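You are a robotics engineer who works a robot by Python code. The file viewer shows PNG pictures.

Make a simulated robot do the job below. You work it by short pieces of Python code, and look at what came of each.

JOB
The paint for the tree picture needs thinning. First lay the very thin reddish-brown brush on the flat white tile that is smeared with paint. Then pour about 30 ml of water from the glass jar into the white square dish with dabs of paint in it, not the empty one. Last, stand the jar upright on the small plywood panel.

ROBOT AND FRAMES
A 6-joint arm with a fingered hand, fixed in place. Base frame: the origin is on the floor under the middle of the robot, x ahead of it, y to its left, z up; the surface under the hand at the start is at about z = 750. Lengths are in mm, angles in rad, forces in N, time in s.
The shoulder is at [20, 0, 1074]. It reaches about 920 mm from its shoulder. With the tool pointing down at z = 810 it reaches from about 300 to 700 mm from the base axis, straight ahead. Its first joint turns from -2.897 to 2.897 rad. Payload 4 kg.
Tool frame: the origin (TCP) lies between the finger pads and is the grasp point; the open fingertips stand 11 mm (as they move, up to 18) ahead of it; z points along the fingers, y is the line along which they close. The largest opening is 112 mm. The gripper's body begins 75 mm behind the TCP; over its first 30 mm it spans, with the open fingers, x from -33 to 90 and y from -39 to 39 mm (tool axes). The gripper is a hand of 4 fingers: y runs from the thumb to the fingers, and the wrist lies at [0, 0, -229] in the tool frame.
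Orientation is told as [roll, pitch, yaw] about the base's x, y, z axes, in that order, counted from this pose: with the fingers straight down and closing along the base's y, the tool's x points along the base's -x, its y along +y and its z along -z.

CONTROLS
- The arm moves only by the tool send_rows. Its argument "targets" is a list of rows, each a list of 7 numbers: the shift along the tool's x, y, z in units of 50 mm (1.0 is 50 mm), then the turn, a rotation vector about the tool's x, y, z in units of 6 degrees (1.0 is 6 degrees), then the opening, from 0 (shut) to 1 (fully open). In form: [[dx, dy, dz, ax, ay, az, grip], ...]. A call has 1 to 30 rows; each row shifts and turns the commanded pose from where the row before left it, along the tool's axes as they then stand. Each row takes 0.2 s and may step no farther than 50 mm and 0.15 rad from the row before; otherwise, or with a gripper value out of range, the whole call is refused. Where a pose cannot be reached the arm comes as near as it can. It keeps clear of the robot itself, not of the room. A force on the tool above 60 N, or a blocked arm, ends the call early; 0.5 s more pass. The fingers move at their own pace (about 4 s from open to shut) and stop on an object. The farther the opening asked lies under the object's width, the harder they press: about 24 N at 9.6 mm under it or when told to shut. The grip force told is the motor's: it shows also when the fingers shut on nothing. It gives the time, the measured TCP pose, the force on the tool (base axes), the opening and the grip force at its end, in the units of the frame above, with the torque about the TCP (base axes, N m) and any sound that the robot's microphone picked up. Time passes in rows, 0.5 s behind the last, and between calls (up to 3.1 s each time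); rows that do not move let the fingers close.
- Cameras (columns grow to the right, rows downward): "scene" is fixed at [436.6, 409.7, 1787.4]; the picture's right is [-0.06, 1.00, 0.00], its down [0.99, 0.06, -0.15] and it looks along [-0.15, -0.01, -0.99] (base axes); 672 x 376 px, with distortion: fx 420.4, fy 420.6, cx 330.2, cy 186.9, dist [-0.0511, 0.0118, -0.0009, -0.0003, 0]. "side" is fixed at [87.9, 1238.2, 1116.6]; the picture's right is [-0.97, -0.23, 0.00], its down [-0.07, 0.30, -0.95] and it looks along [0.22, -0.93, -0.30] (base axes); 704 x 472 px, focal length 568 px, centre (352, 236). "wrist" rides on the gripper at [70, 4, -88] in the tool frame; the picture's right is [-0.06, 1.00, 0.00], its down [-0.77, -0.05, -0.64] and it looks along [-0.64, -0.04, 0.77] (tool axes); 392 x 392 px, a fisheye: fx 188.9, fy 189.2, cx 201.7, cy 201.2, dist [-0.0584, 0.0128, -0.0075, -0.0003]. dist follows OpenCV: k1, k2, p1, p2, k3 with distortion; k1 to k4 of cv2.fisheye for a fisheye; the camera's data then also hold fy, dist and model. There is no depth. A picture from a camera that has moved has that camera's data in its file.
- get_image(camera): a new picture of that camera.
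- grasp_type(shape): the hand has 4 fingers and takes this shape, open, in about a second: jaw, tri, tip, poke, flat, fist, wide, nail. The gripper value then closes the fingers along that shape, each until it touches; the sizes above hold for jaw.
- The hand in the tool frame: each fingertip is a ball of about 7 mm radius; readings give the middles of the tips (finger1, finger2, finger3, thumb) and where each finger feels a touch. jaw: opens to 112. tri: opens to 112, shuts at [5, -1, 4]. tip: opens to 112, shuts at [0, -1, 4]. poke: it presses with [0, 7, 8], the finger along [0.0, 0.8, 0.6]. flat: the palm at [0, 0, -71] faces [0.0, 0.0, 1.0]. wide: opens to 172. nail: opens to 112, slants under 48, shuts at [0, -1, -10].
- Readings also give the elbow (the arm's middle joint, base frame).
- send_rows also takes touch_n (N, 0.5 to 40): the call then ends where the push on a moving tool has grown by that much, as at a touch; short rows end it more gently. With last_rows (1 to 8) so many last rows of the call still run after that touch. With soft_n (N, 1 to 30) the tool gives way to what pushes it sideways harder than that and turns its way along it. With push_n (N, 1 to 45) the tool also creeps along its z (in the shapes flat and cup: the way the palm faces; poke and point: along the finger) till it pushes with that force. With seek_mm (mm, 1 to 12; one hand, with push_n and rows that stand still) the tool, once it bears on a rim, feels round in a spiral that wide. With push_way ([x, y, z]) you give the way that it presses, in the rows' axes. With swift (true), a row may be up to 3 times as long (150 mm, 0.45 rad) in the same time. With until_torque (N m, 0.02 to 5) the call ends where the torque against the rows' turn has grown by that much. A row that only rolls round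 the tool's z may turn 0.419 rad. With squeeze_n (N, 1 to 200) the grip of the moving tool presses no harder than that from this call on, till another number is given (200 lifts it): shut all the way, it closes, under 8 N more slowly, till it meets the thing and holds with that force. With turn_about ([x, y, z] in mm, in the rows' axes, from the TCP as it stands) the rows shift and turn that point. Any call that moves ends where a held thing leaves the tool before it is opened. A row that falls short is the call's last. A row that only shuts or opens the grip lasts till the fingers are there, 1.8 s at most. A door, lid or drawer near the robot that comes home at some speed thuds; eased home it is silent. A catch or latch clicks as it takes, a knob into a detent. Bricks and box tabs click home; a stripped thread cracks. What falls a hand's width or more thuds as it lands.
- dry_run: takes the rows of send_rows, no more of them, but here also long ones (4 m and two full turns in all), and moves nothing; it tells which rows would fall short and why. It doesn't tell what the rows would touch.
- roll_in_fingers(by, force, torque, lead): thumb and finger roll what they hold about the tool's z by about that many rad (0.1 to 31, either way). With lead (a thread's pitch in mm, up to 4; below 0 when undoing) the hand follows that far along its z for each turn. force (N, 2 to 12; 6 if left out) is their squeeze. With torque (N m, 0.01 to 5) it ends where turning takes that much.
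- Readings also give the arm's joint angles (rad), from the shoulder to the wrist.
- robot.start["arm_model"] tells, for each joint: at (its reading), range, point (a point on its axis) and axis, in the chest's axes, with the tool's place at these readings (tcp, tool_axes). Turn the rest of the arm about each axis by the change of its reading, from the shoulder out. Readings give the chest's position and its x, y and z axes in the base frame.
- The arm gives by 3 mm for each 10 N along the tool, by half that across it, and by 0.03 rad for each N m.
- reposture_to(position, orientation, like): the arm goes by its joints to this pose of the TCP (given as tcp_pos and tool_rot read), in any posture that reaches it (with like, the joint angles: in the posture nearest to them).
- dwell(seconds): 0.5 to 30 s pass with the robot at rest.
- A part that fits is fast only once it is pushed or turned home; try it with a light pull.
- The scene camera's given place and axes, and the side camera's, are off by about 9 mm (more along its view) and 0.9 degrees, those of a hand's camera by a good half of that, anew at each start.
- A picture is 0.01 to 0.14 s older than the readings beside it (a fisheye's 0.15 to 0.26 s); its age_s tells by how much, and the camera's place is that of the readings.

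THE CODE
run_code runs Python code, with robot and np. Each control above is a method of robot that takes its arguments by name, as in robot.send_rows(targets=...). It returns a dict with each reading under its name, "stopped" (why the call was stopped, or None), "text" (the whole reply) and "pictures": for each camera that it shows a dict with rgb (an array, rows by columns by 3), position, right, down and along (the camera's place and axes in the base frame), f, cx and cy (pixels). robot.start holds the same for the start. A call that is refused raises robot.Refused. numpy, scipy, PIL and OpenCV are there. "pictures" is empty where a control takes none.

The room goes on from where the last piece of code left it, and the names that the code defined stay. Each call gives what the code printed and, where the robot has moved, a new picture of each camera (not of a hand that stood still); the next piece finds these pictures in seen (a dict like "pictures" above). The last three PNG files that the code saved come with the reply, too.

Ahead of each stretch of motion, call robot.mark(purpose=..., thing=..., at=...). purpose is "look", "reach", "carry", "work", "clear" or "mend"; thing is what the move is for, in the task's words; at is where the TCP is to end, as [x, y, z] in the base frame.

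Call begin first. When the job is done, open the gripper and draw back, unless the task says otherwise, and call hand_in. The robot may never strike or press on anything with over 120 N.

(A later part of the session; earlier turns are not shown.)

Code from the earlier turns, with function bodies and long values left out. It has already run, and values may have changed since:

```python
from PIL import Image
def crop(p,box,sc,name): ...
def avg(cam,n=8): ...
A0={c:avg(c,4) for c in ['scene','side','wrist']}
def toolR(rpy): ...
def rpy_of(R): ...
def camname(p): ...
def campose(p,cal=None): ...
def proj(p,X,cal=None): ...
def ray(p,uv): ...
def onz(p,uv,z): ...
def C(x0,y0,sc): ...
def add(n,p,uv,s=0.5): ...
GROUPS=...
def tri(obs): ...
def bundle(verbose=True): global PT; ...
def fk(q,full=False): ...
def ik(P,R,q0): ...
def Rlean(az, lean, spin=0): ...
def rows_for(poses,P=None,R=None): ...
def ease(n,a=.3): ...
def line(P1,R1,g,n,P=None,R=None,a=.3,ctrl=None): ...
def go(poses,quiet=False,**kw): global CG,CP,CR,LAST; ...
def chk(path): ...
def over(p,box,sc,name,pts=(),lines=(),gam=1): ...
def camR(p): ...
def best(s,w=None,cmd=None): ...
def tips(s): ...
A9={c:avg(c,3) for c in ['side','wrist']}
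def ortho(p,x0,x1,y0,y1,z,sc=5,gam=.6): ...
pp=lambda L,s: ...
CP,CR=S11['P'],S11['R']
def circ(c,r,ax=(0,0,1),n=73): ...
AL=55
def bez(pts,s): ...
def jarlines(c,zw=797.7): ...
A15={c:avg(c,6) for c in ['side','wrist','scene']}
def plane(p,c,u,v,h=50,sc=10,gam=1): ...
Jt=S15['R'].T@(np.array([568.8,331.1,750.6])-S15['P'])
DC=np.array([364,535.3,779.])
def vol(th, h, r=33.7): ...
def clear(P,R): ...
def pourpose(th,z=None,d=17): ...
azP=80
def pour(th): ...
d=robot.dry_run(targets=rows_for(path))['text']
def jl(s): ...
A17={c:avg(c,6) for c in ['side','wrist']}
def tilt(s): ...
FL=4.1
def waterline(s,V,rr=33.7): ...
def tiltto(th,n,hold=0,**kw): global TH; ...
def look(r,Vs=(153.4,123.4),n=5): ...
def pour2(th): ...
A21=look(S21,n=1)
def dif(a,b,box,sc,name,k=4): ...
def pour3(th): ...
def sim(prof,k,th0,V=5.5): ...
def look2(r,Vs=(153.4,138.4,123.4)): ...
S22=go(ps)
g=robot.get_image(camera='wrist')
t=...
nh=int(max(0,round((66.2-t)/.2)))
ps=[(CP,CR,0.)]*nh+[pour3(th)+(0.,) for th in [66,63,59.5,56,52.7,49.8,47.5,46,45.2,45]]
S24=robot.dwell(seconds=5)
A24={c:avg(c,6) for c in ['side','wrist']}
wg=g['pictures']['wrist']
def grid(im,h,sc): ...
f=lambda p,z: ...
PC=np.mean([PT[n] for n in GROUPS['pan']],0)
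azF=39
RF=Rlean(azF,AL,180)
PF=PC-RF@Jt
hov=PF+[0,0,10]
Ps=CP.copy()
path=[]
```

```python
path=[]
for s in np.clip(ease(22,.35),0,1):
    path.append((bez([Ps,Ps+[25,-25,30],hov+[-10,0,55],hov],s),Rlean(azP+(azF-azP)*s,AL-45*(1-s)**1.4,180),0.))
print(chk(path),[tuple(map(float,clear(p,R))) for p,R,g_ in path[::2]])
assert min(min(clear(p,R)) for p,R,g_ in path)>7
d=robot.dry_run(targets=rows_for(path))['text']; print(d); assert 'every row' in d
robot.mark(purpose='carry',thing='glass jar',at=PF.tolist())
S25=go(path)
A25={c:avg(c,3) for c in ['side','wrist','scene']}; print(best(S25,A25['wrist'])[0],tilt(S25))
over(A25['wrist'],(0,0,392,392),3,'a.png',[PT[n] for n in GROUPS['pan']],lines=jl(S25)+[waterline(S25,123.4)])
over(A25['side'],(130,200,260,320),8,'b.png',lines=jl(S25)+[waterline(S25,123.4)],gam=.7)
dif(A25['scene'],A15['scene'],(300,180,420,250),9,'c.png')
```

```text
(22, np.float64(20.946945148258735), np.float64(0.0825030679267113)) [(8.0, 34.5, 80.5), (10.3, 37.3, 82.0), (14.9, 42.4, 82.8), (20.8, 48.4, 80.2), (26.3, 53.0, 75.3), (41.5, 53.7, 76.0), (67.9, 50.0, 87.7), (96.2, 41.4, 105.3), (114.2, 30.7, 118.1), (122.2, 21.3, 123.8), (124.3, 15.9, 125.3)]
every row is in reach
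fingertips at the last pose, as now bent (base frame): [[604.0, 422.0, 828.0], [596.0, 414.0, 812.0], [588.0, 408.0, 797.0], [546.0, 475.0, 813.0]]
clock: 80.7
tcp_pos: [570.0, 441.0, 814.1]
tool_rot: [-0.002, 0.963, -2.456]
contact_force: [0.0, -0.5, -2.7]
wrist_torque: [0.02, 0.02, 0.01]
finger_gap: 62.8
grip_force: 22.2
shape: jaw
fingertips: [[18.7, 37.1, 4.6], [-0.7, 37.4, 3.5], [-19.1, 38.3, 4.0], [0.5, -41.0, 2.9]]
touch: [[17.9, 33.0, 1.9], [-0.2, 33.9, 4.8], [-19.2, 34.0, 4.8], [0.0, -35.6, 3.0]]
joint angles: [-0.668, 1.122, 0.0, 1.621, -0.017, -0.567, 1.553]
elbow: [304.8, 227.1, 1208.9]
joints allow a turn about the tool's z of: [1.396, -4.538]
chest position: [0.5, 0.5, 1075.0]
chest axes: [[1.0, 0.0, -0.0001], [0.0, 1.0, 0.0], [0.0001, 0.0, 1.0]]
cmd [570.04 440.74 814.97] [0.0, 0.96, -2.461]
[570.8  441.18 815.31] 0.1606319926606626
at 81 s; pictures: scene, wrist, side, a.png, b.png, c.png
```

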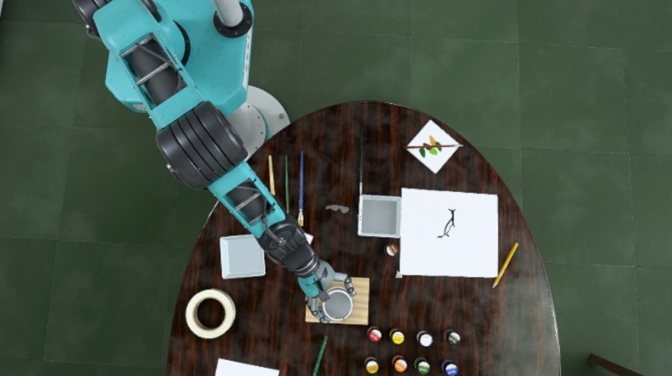

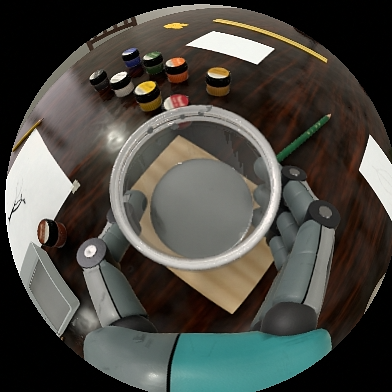

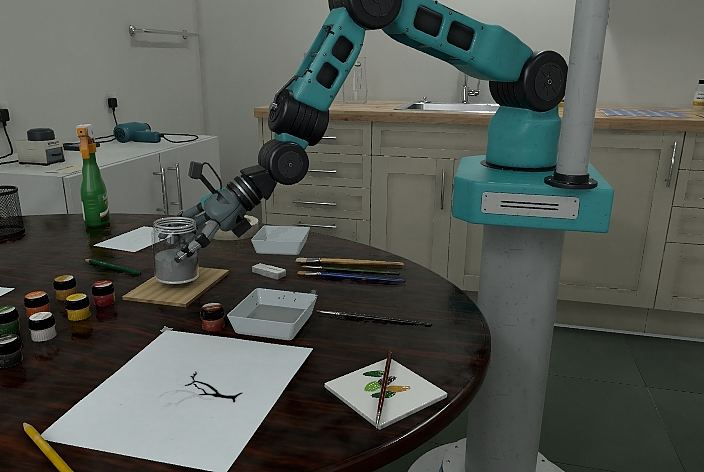

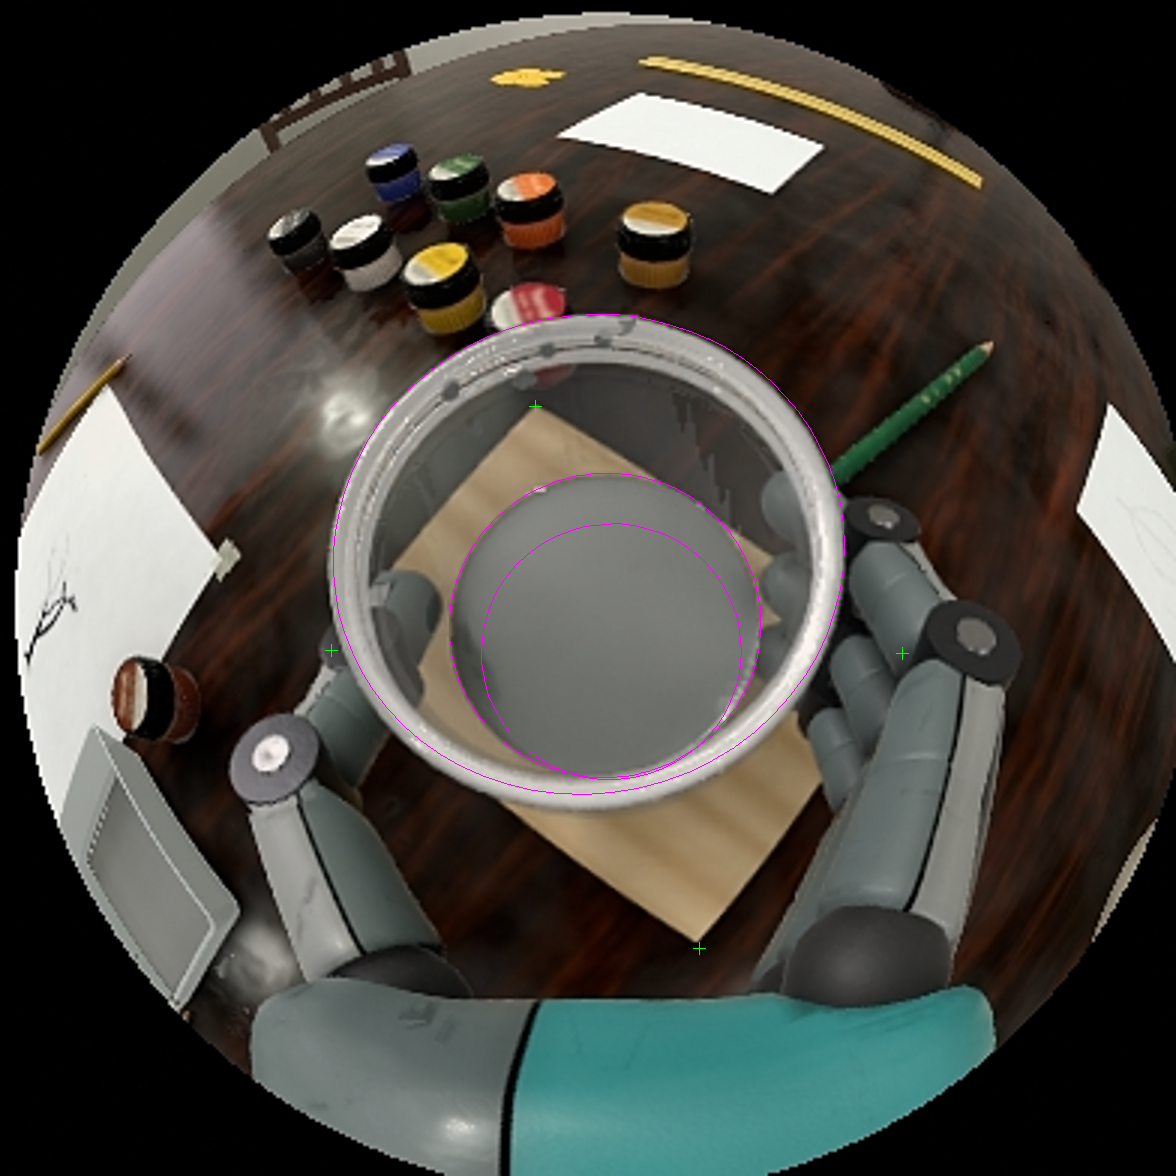

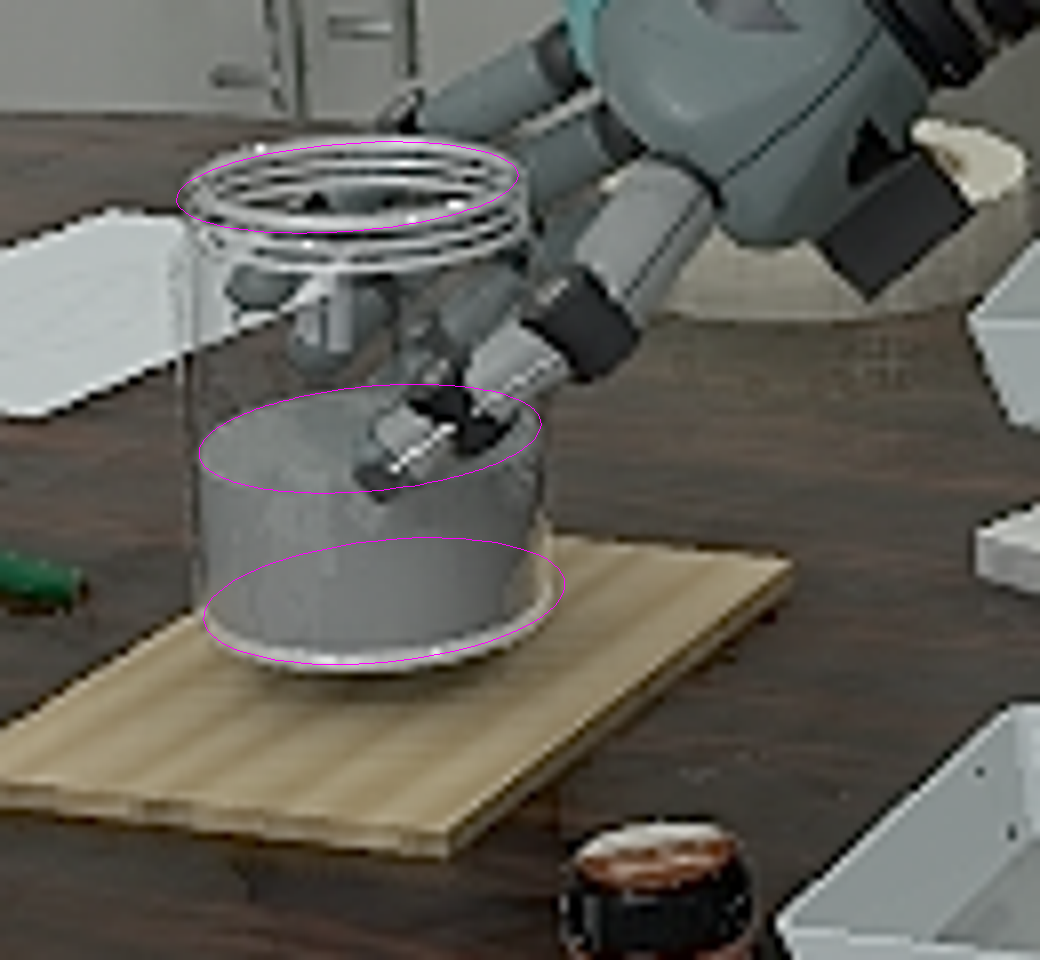

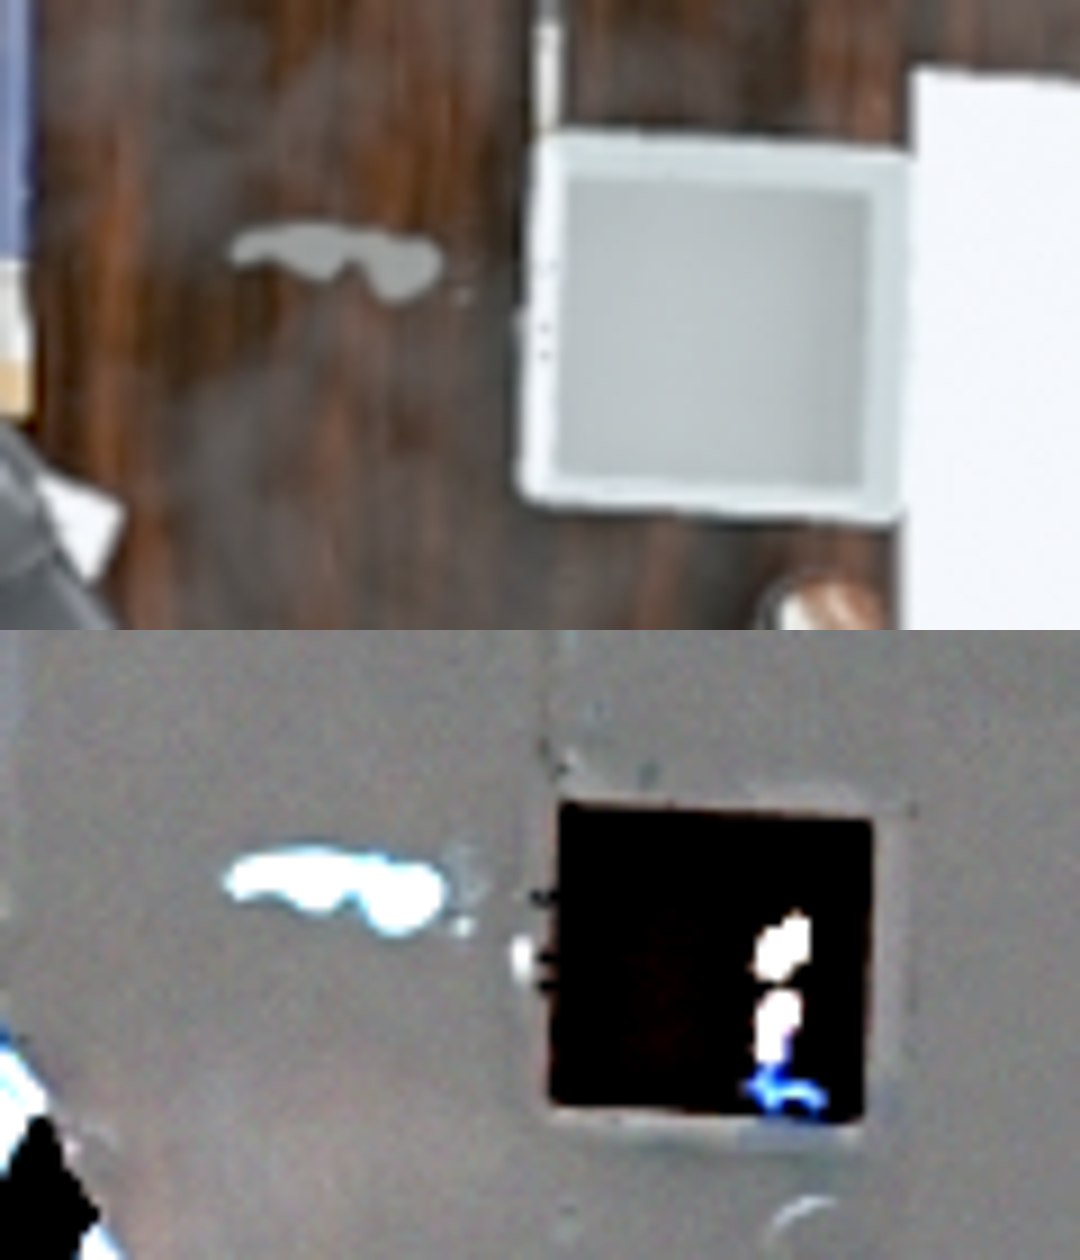

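```python
S26=go(line(PF+[0,0,-2.5],RF,0.,8,a=.35),touch_n=3)
A26={c:avg(c,3) for c in ['side','wrist']}; print(best(S26,A26['wrist'])[0],tilt(S26),S26['P']+S26['R']@Jt)
over(A26['side'],(130,200,260,320),8,'b.png',gam=.7)
```

```text
STOPPED stopped in row 7: the force on the tool changed by as much as was asked; the commanded pose now lies on the row's line, as far along as the tool got
clock: 82.7
tcp_pos: [569.8, 442.3, 807.1]
tool_rot: [-0.002, 0.963, -2.458]
contact_force: [0.1, -0.5, -1.6]
wrist_torque: [-0.02, 0.04, 0.0]
finger_gap: 62.8
grip_force: 22.2
shape: jaw
fingertips: [[18.7, 37.1, 4.6], [-0.7, 37.4, 3.5], [-19.1, 38.3, 4.0], [0.5, -41.0, 2.9]]
touch: [[17.7, 33.0, 2.0], [0.0, 34.0, 4.5], [-19.2, 34.7, 4.7], [-0.4, -36.0, 2.7]]
joint angles: [-0.67, 1.141, 0.0, 1.609, -0.016, -0.572, 1.555]
elbow: [310.4, 229.6, 1203.2]
joints allow a turn about the tool's z of: [1.396, -4.538]
chest position: [0.4, 0.5, 1075.0]
chest axes: [[1.0, 0.0, 0.0], [0.0, 1.0, 0.0], [0.0, 0.0, 1.0]]
stopped in row 7: the force on the tool changed by as much as was asked; the commanded pose now lies on the row's line, as far along as the tool got
cmd [569.8 442.3 807.1] [-0.002, 0.963, -2.458]
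[570.35 441.69 806.93] 0.09370988095065633 [570.6  442.77 757.81]
at 83 s; pictures: scene, wrist, side, b.png
```

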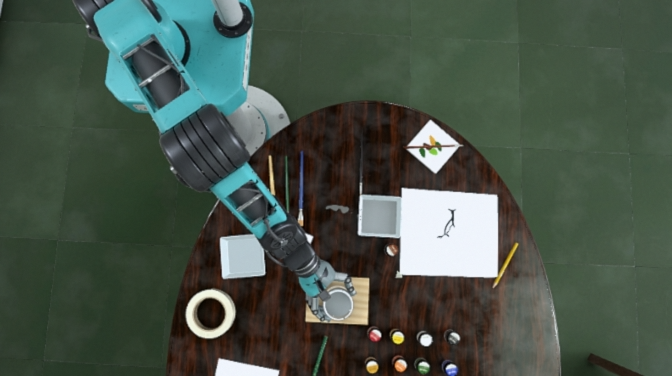

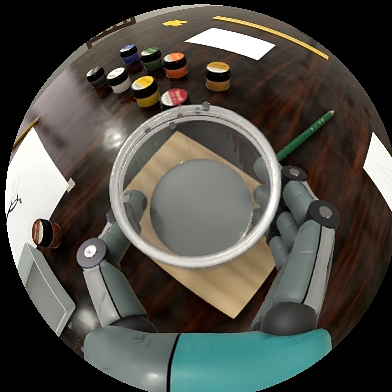

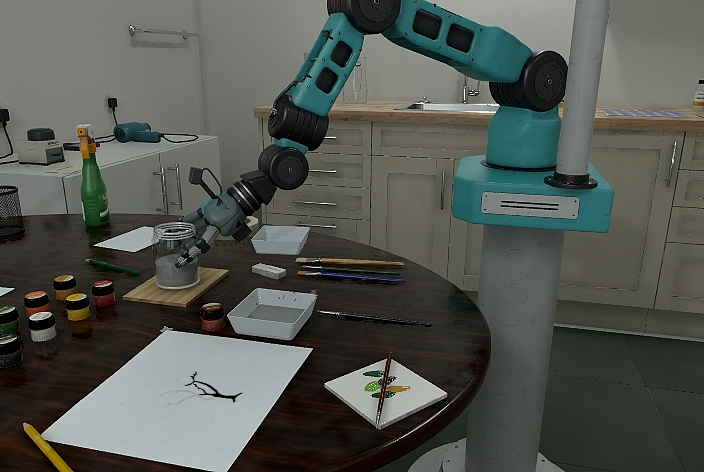

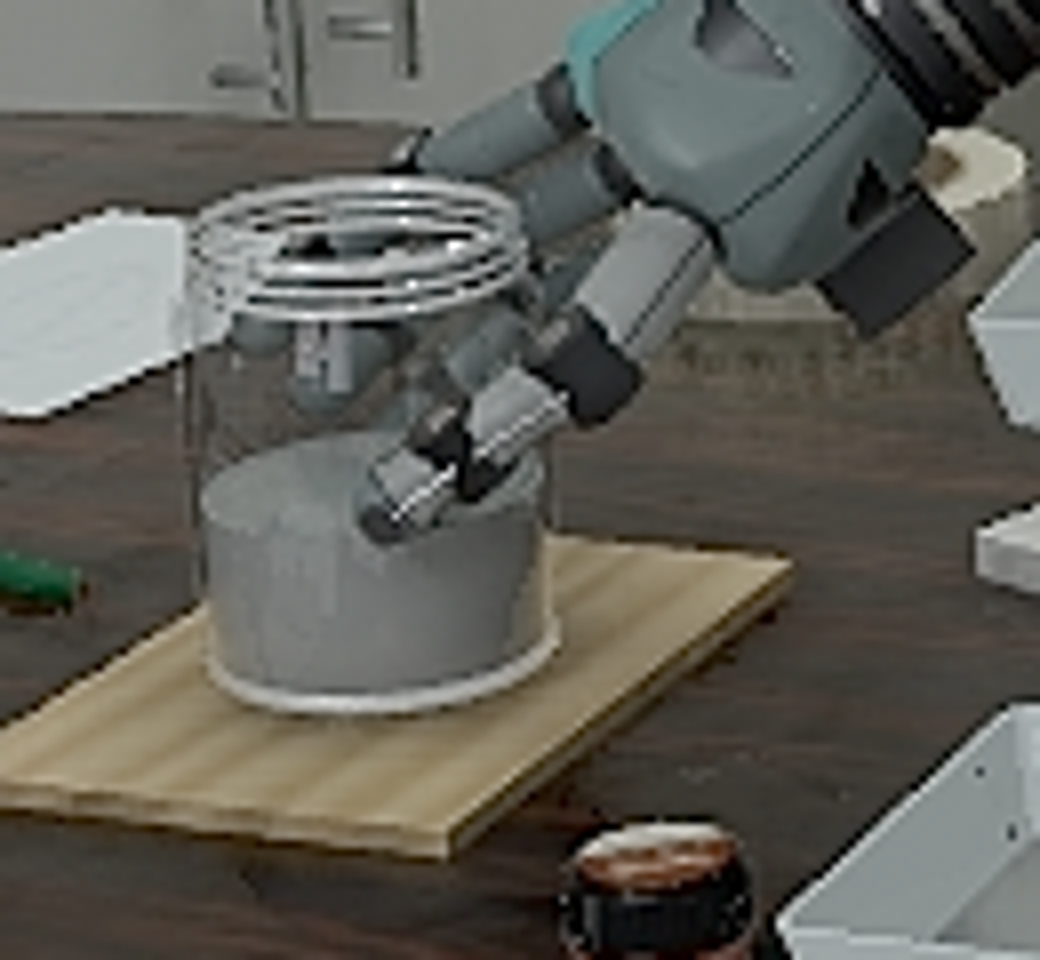

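```python
CP,CR=S26['P'],S26['R']
p0=CP+[0,0,-1.]; back=p0-CR[:,2]*135+[0,0,45]
robot.mark(purpose='clear',thing='glass jar',at=back.tolist())
r=go([(p0,CR,0.)]+[(p0,CR,.95)]*2)
assert r['finger_gap']>95 and 'touch' not in r
S27=go(line(back,CR,1.,9,ctrl=[p0-CR[:,2]*80]))
A27={c:avg(c,5) for c in ['side','wrist','scene']}; best(S27,A27['wrist'])
c=np.array([570.6,442.6])
L=[circ([*c,756.3+92.4],33),circ([*c,756.3+FL+43],33.7),circ([*c,756.3+FL+43-8.4],33.7)]
over(A27['side'],(140,210,220,300),12,'a.png',lines=L,gam=.7)
dif(A27['scene'],A0['scene'],(160,90,560,376),3,'b.png',k=2)
over(A27['side'],(110,200,470,440),4,'c.png',gam=.8)
```

```text
clock: 84.7
tcp_pos: [569.6, 442.3, 805.1]
tool_rot: [-0.003, 0.965, -2.458]
contact_force: [0.4, 0.5, -0.1]
mean force: [0.23, 0.11, -0.08]
wrist_torque: [-0.01, 0.01, -0.01]
finger_gap: 106.7
grip_force: 0.1
shape: jaw
fingertips: [[19.0, 60.1, 5.2], [-0.2, 59.5, 4.1], [-18.8, 59.7, 4.3], [-0.2, -60.5, 2.7]]
joint angles: [-0.67, 1.145, 0.0, 1.611, -0.016, -0.578, 1.555]
elbow: [307.3, 228.4, 1199.9]
joints allow a turn about the tool's z of: [1.396, -4.538]
chest position: [0.4, 0.5, 1075.0]
chest axes: [[1.0, 0.0, 0.0], [0.0, 1.0, 0.0], [0.0, 0.0, 1.0]]
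cmd [570.35 441.69 805.93] [-0.002, 0.964, -2.458]
clock: 86.8
tcp_pos: [483.5, 370.7, 927.9]
tool_rot: [-0.002, 0.965, -2.458]
contact_force: [-0.4, -0.3, 0.2]
wrist_torque: [0.04, 0.01, 0.05]
finger_gap: 111.8
grip_force: 0.0
shape: jaw
fingertips: [[18.5, 63.2, 4.4], [0.4, 62.9, 3.7], [-18.8, 63.6, 3.6], [0.1, -63.5, 3.1]]
joint angles: [-0.665, 0.735, 0.0, 2.131, -0.023, -0.689, 1.546]
elbow: [246.7, 178.7, 1337.3]
joints allow a turn about the tool's z of: [1.396, -4.538]
chest position: [0.4, 0.5, 1075.0]
chest axes: [[1.0, 0.0, 0.0], [0.0, 1.0, 0.0], [0.0, 0.0, 1.0]]
cmd [484.59 371.43 927.96] [-0.002, 0.964, -2.458]
at 87 s; pictures: scene, wrist, side, a.png, b.png, c.png
```

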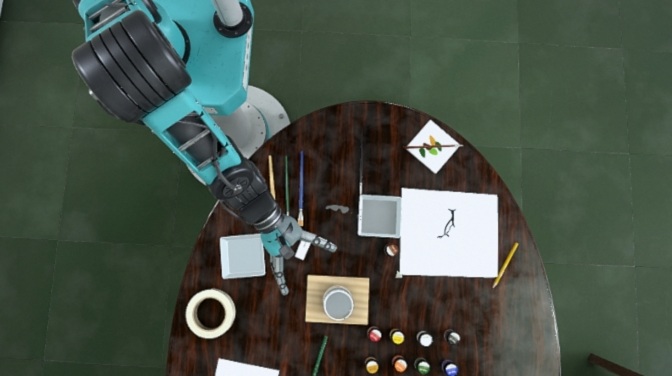

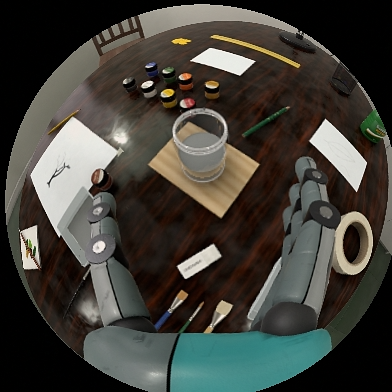

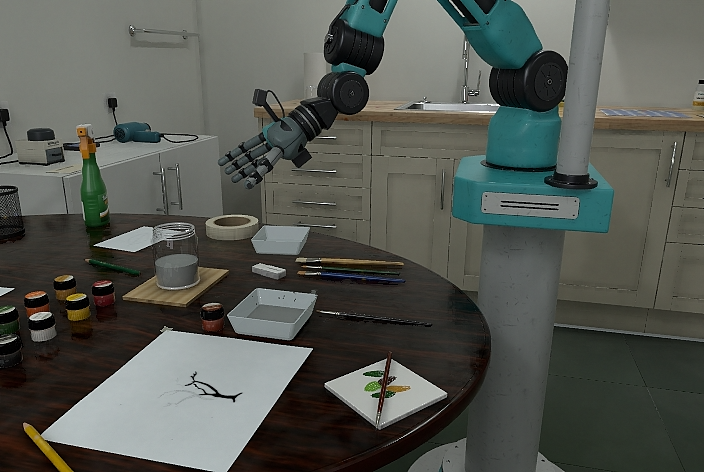

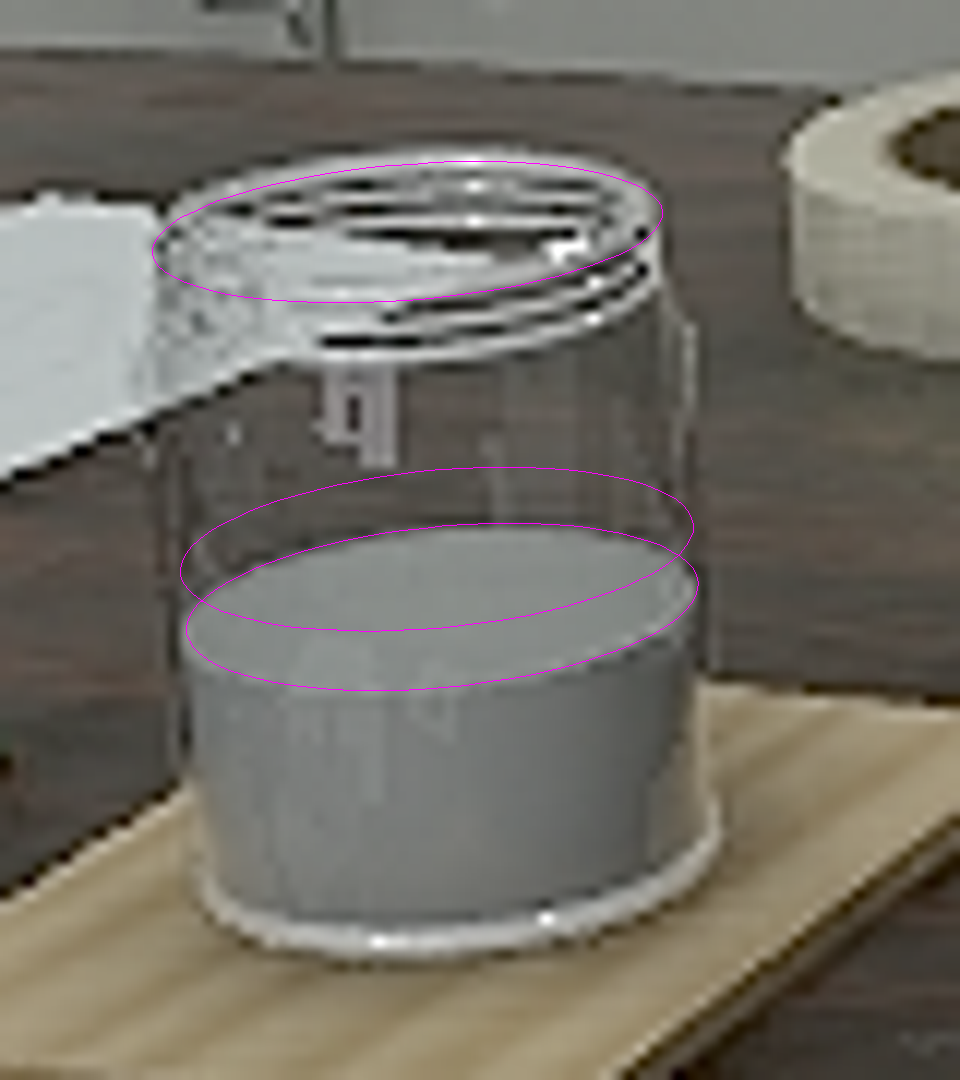

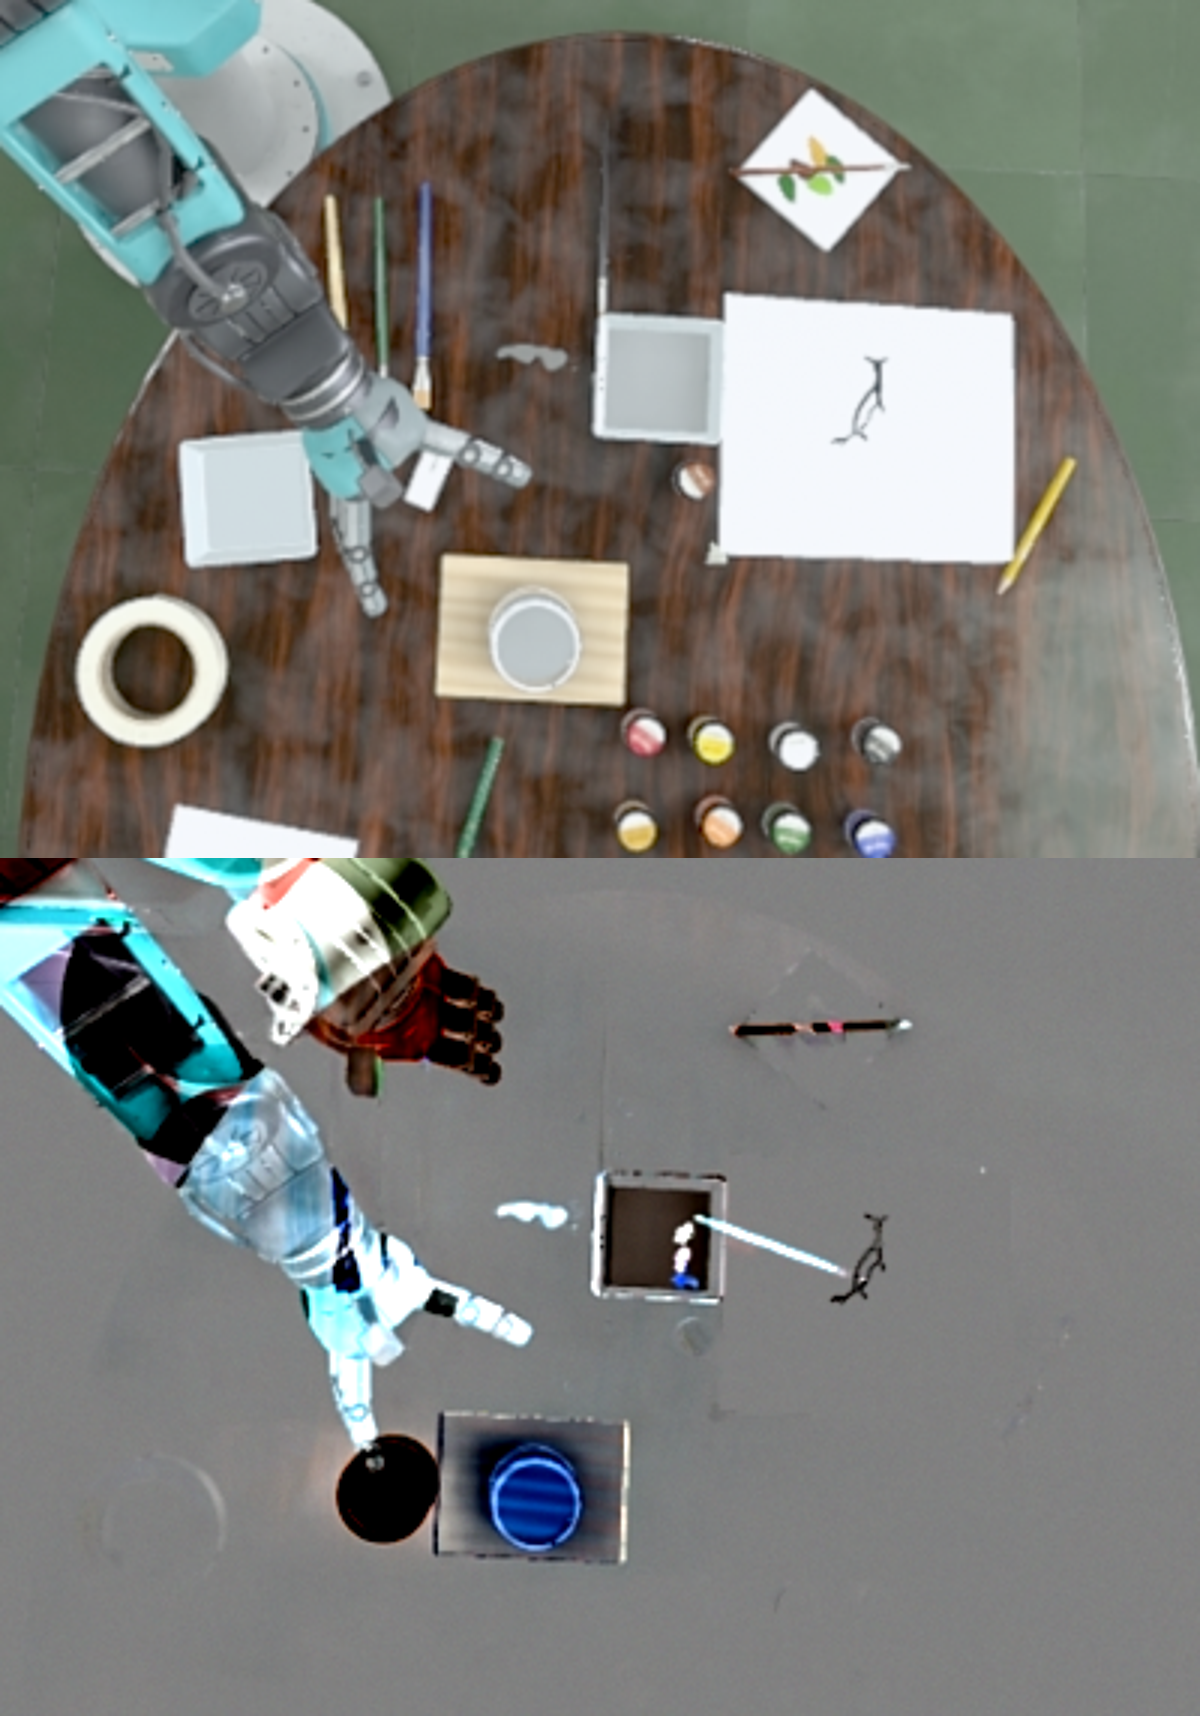

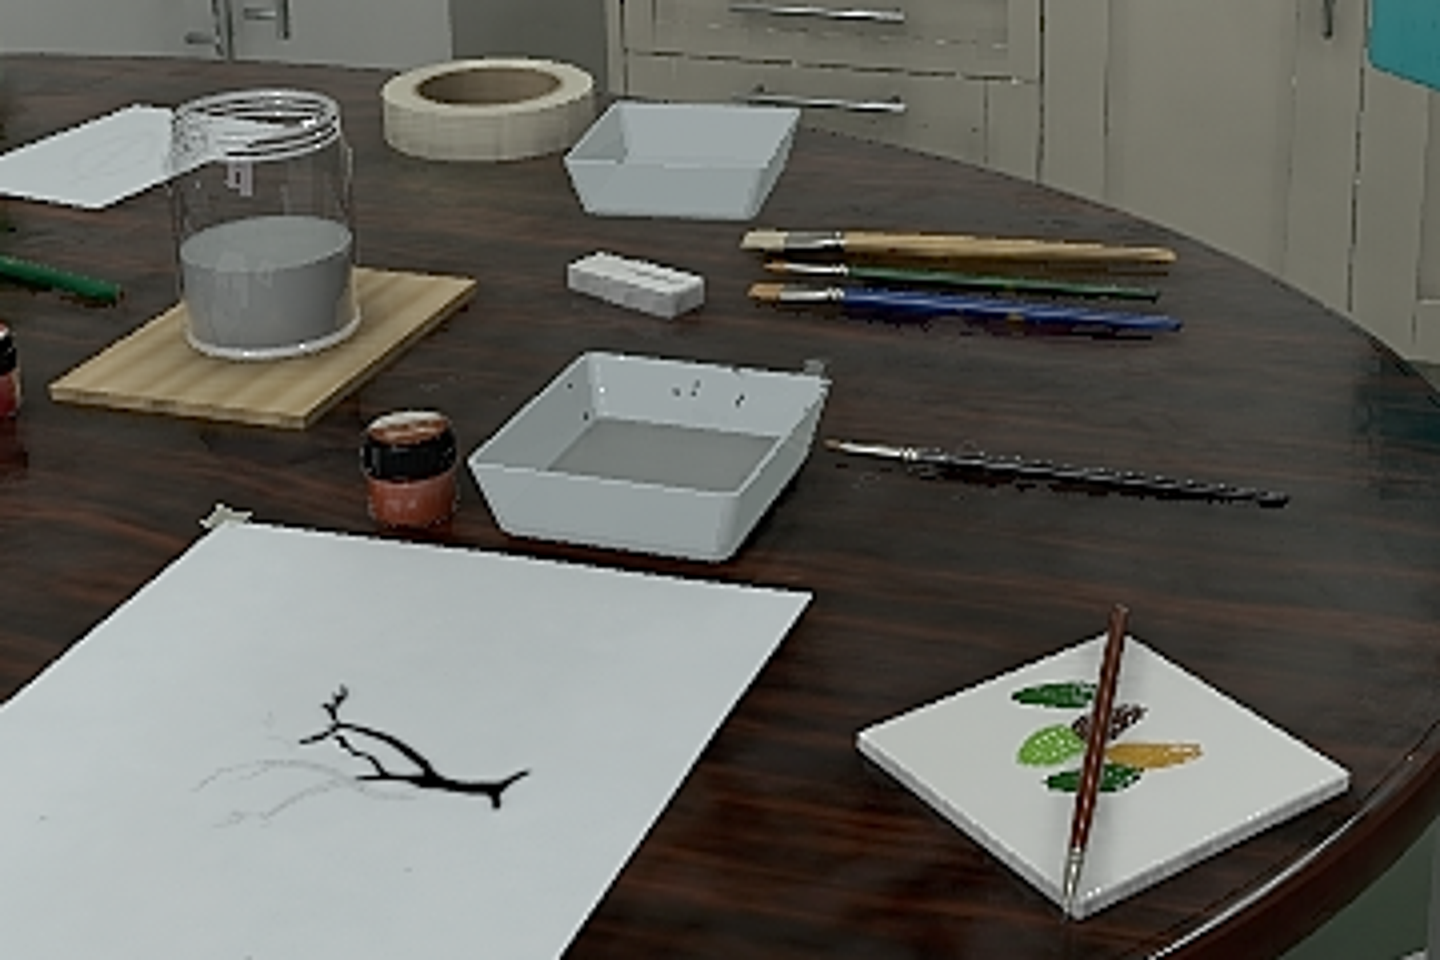

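Request:
hand_in()

```text
Handed in.
```

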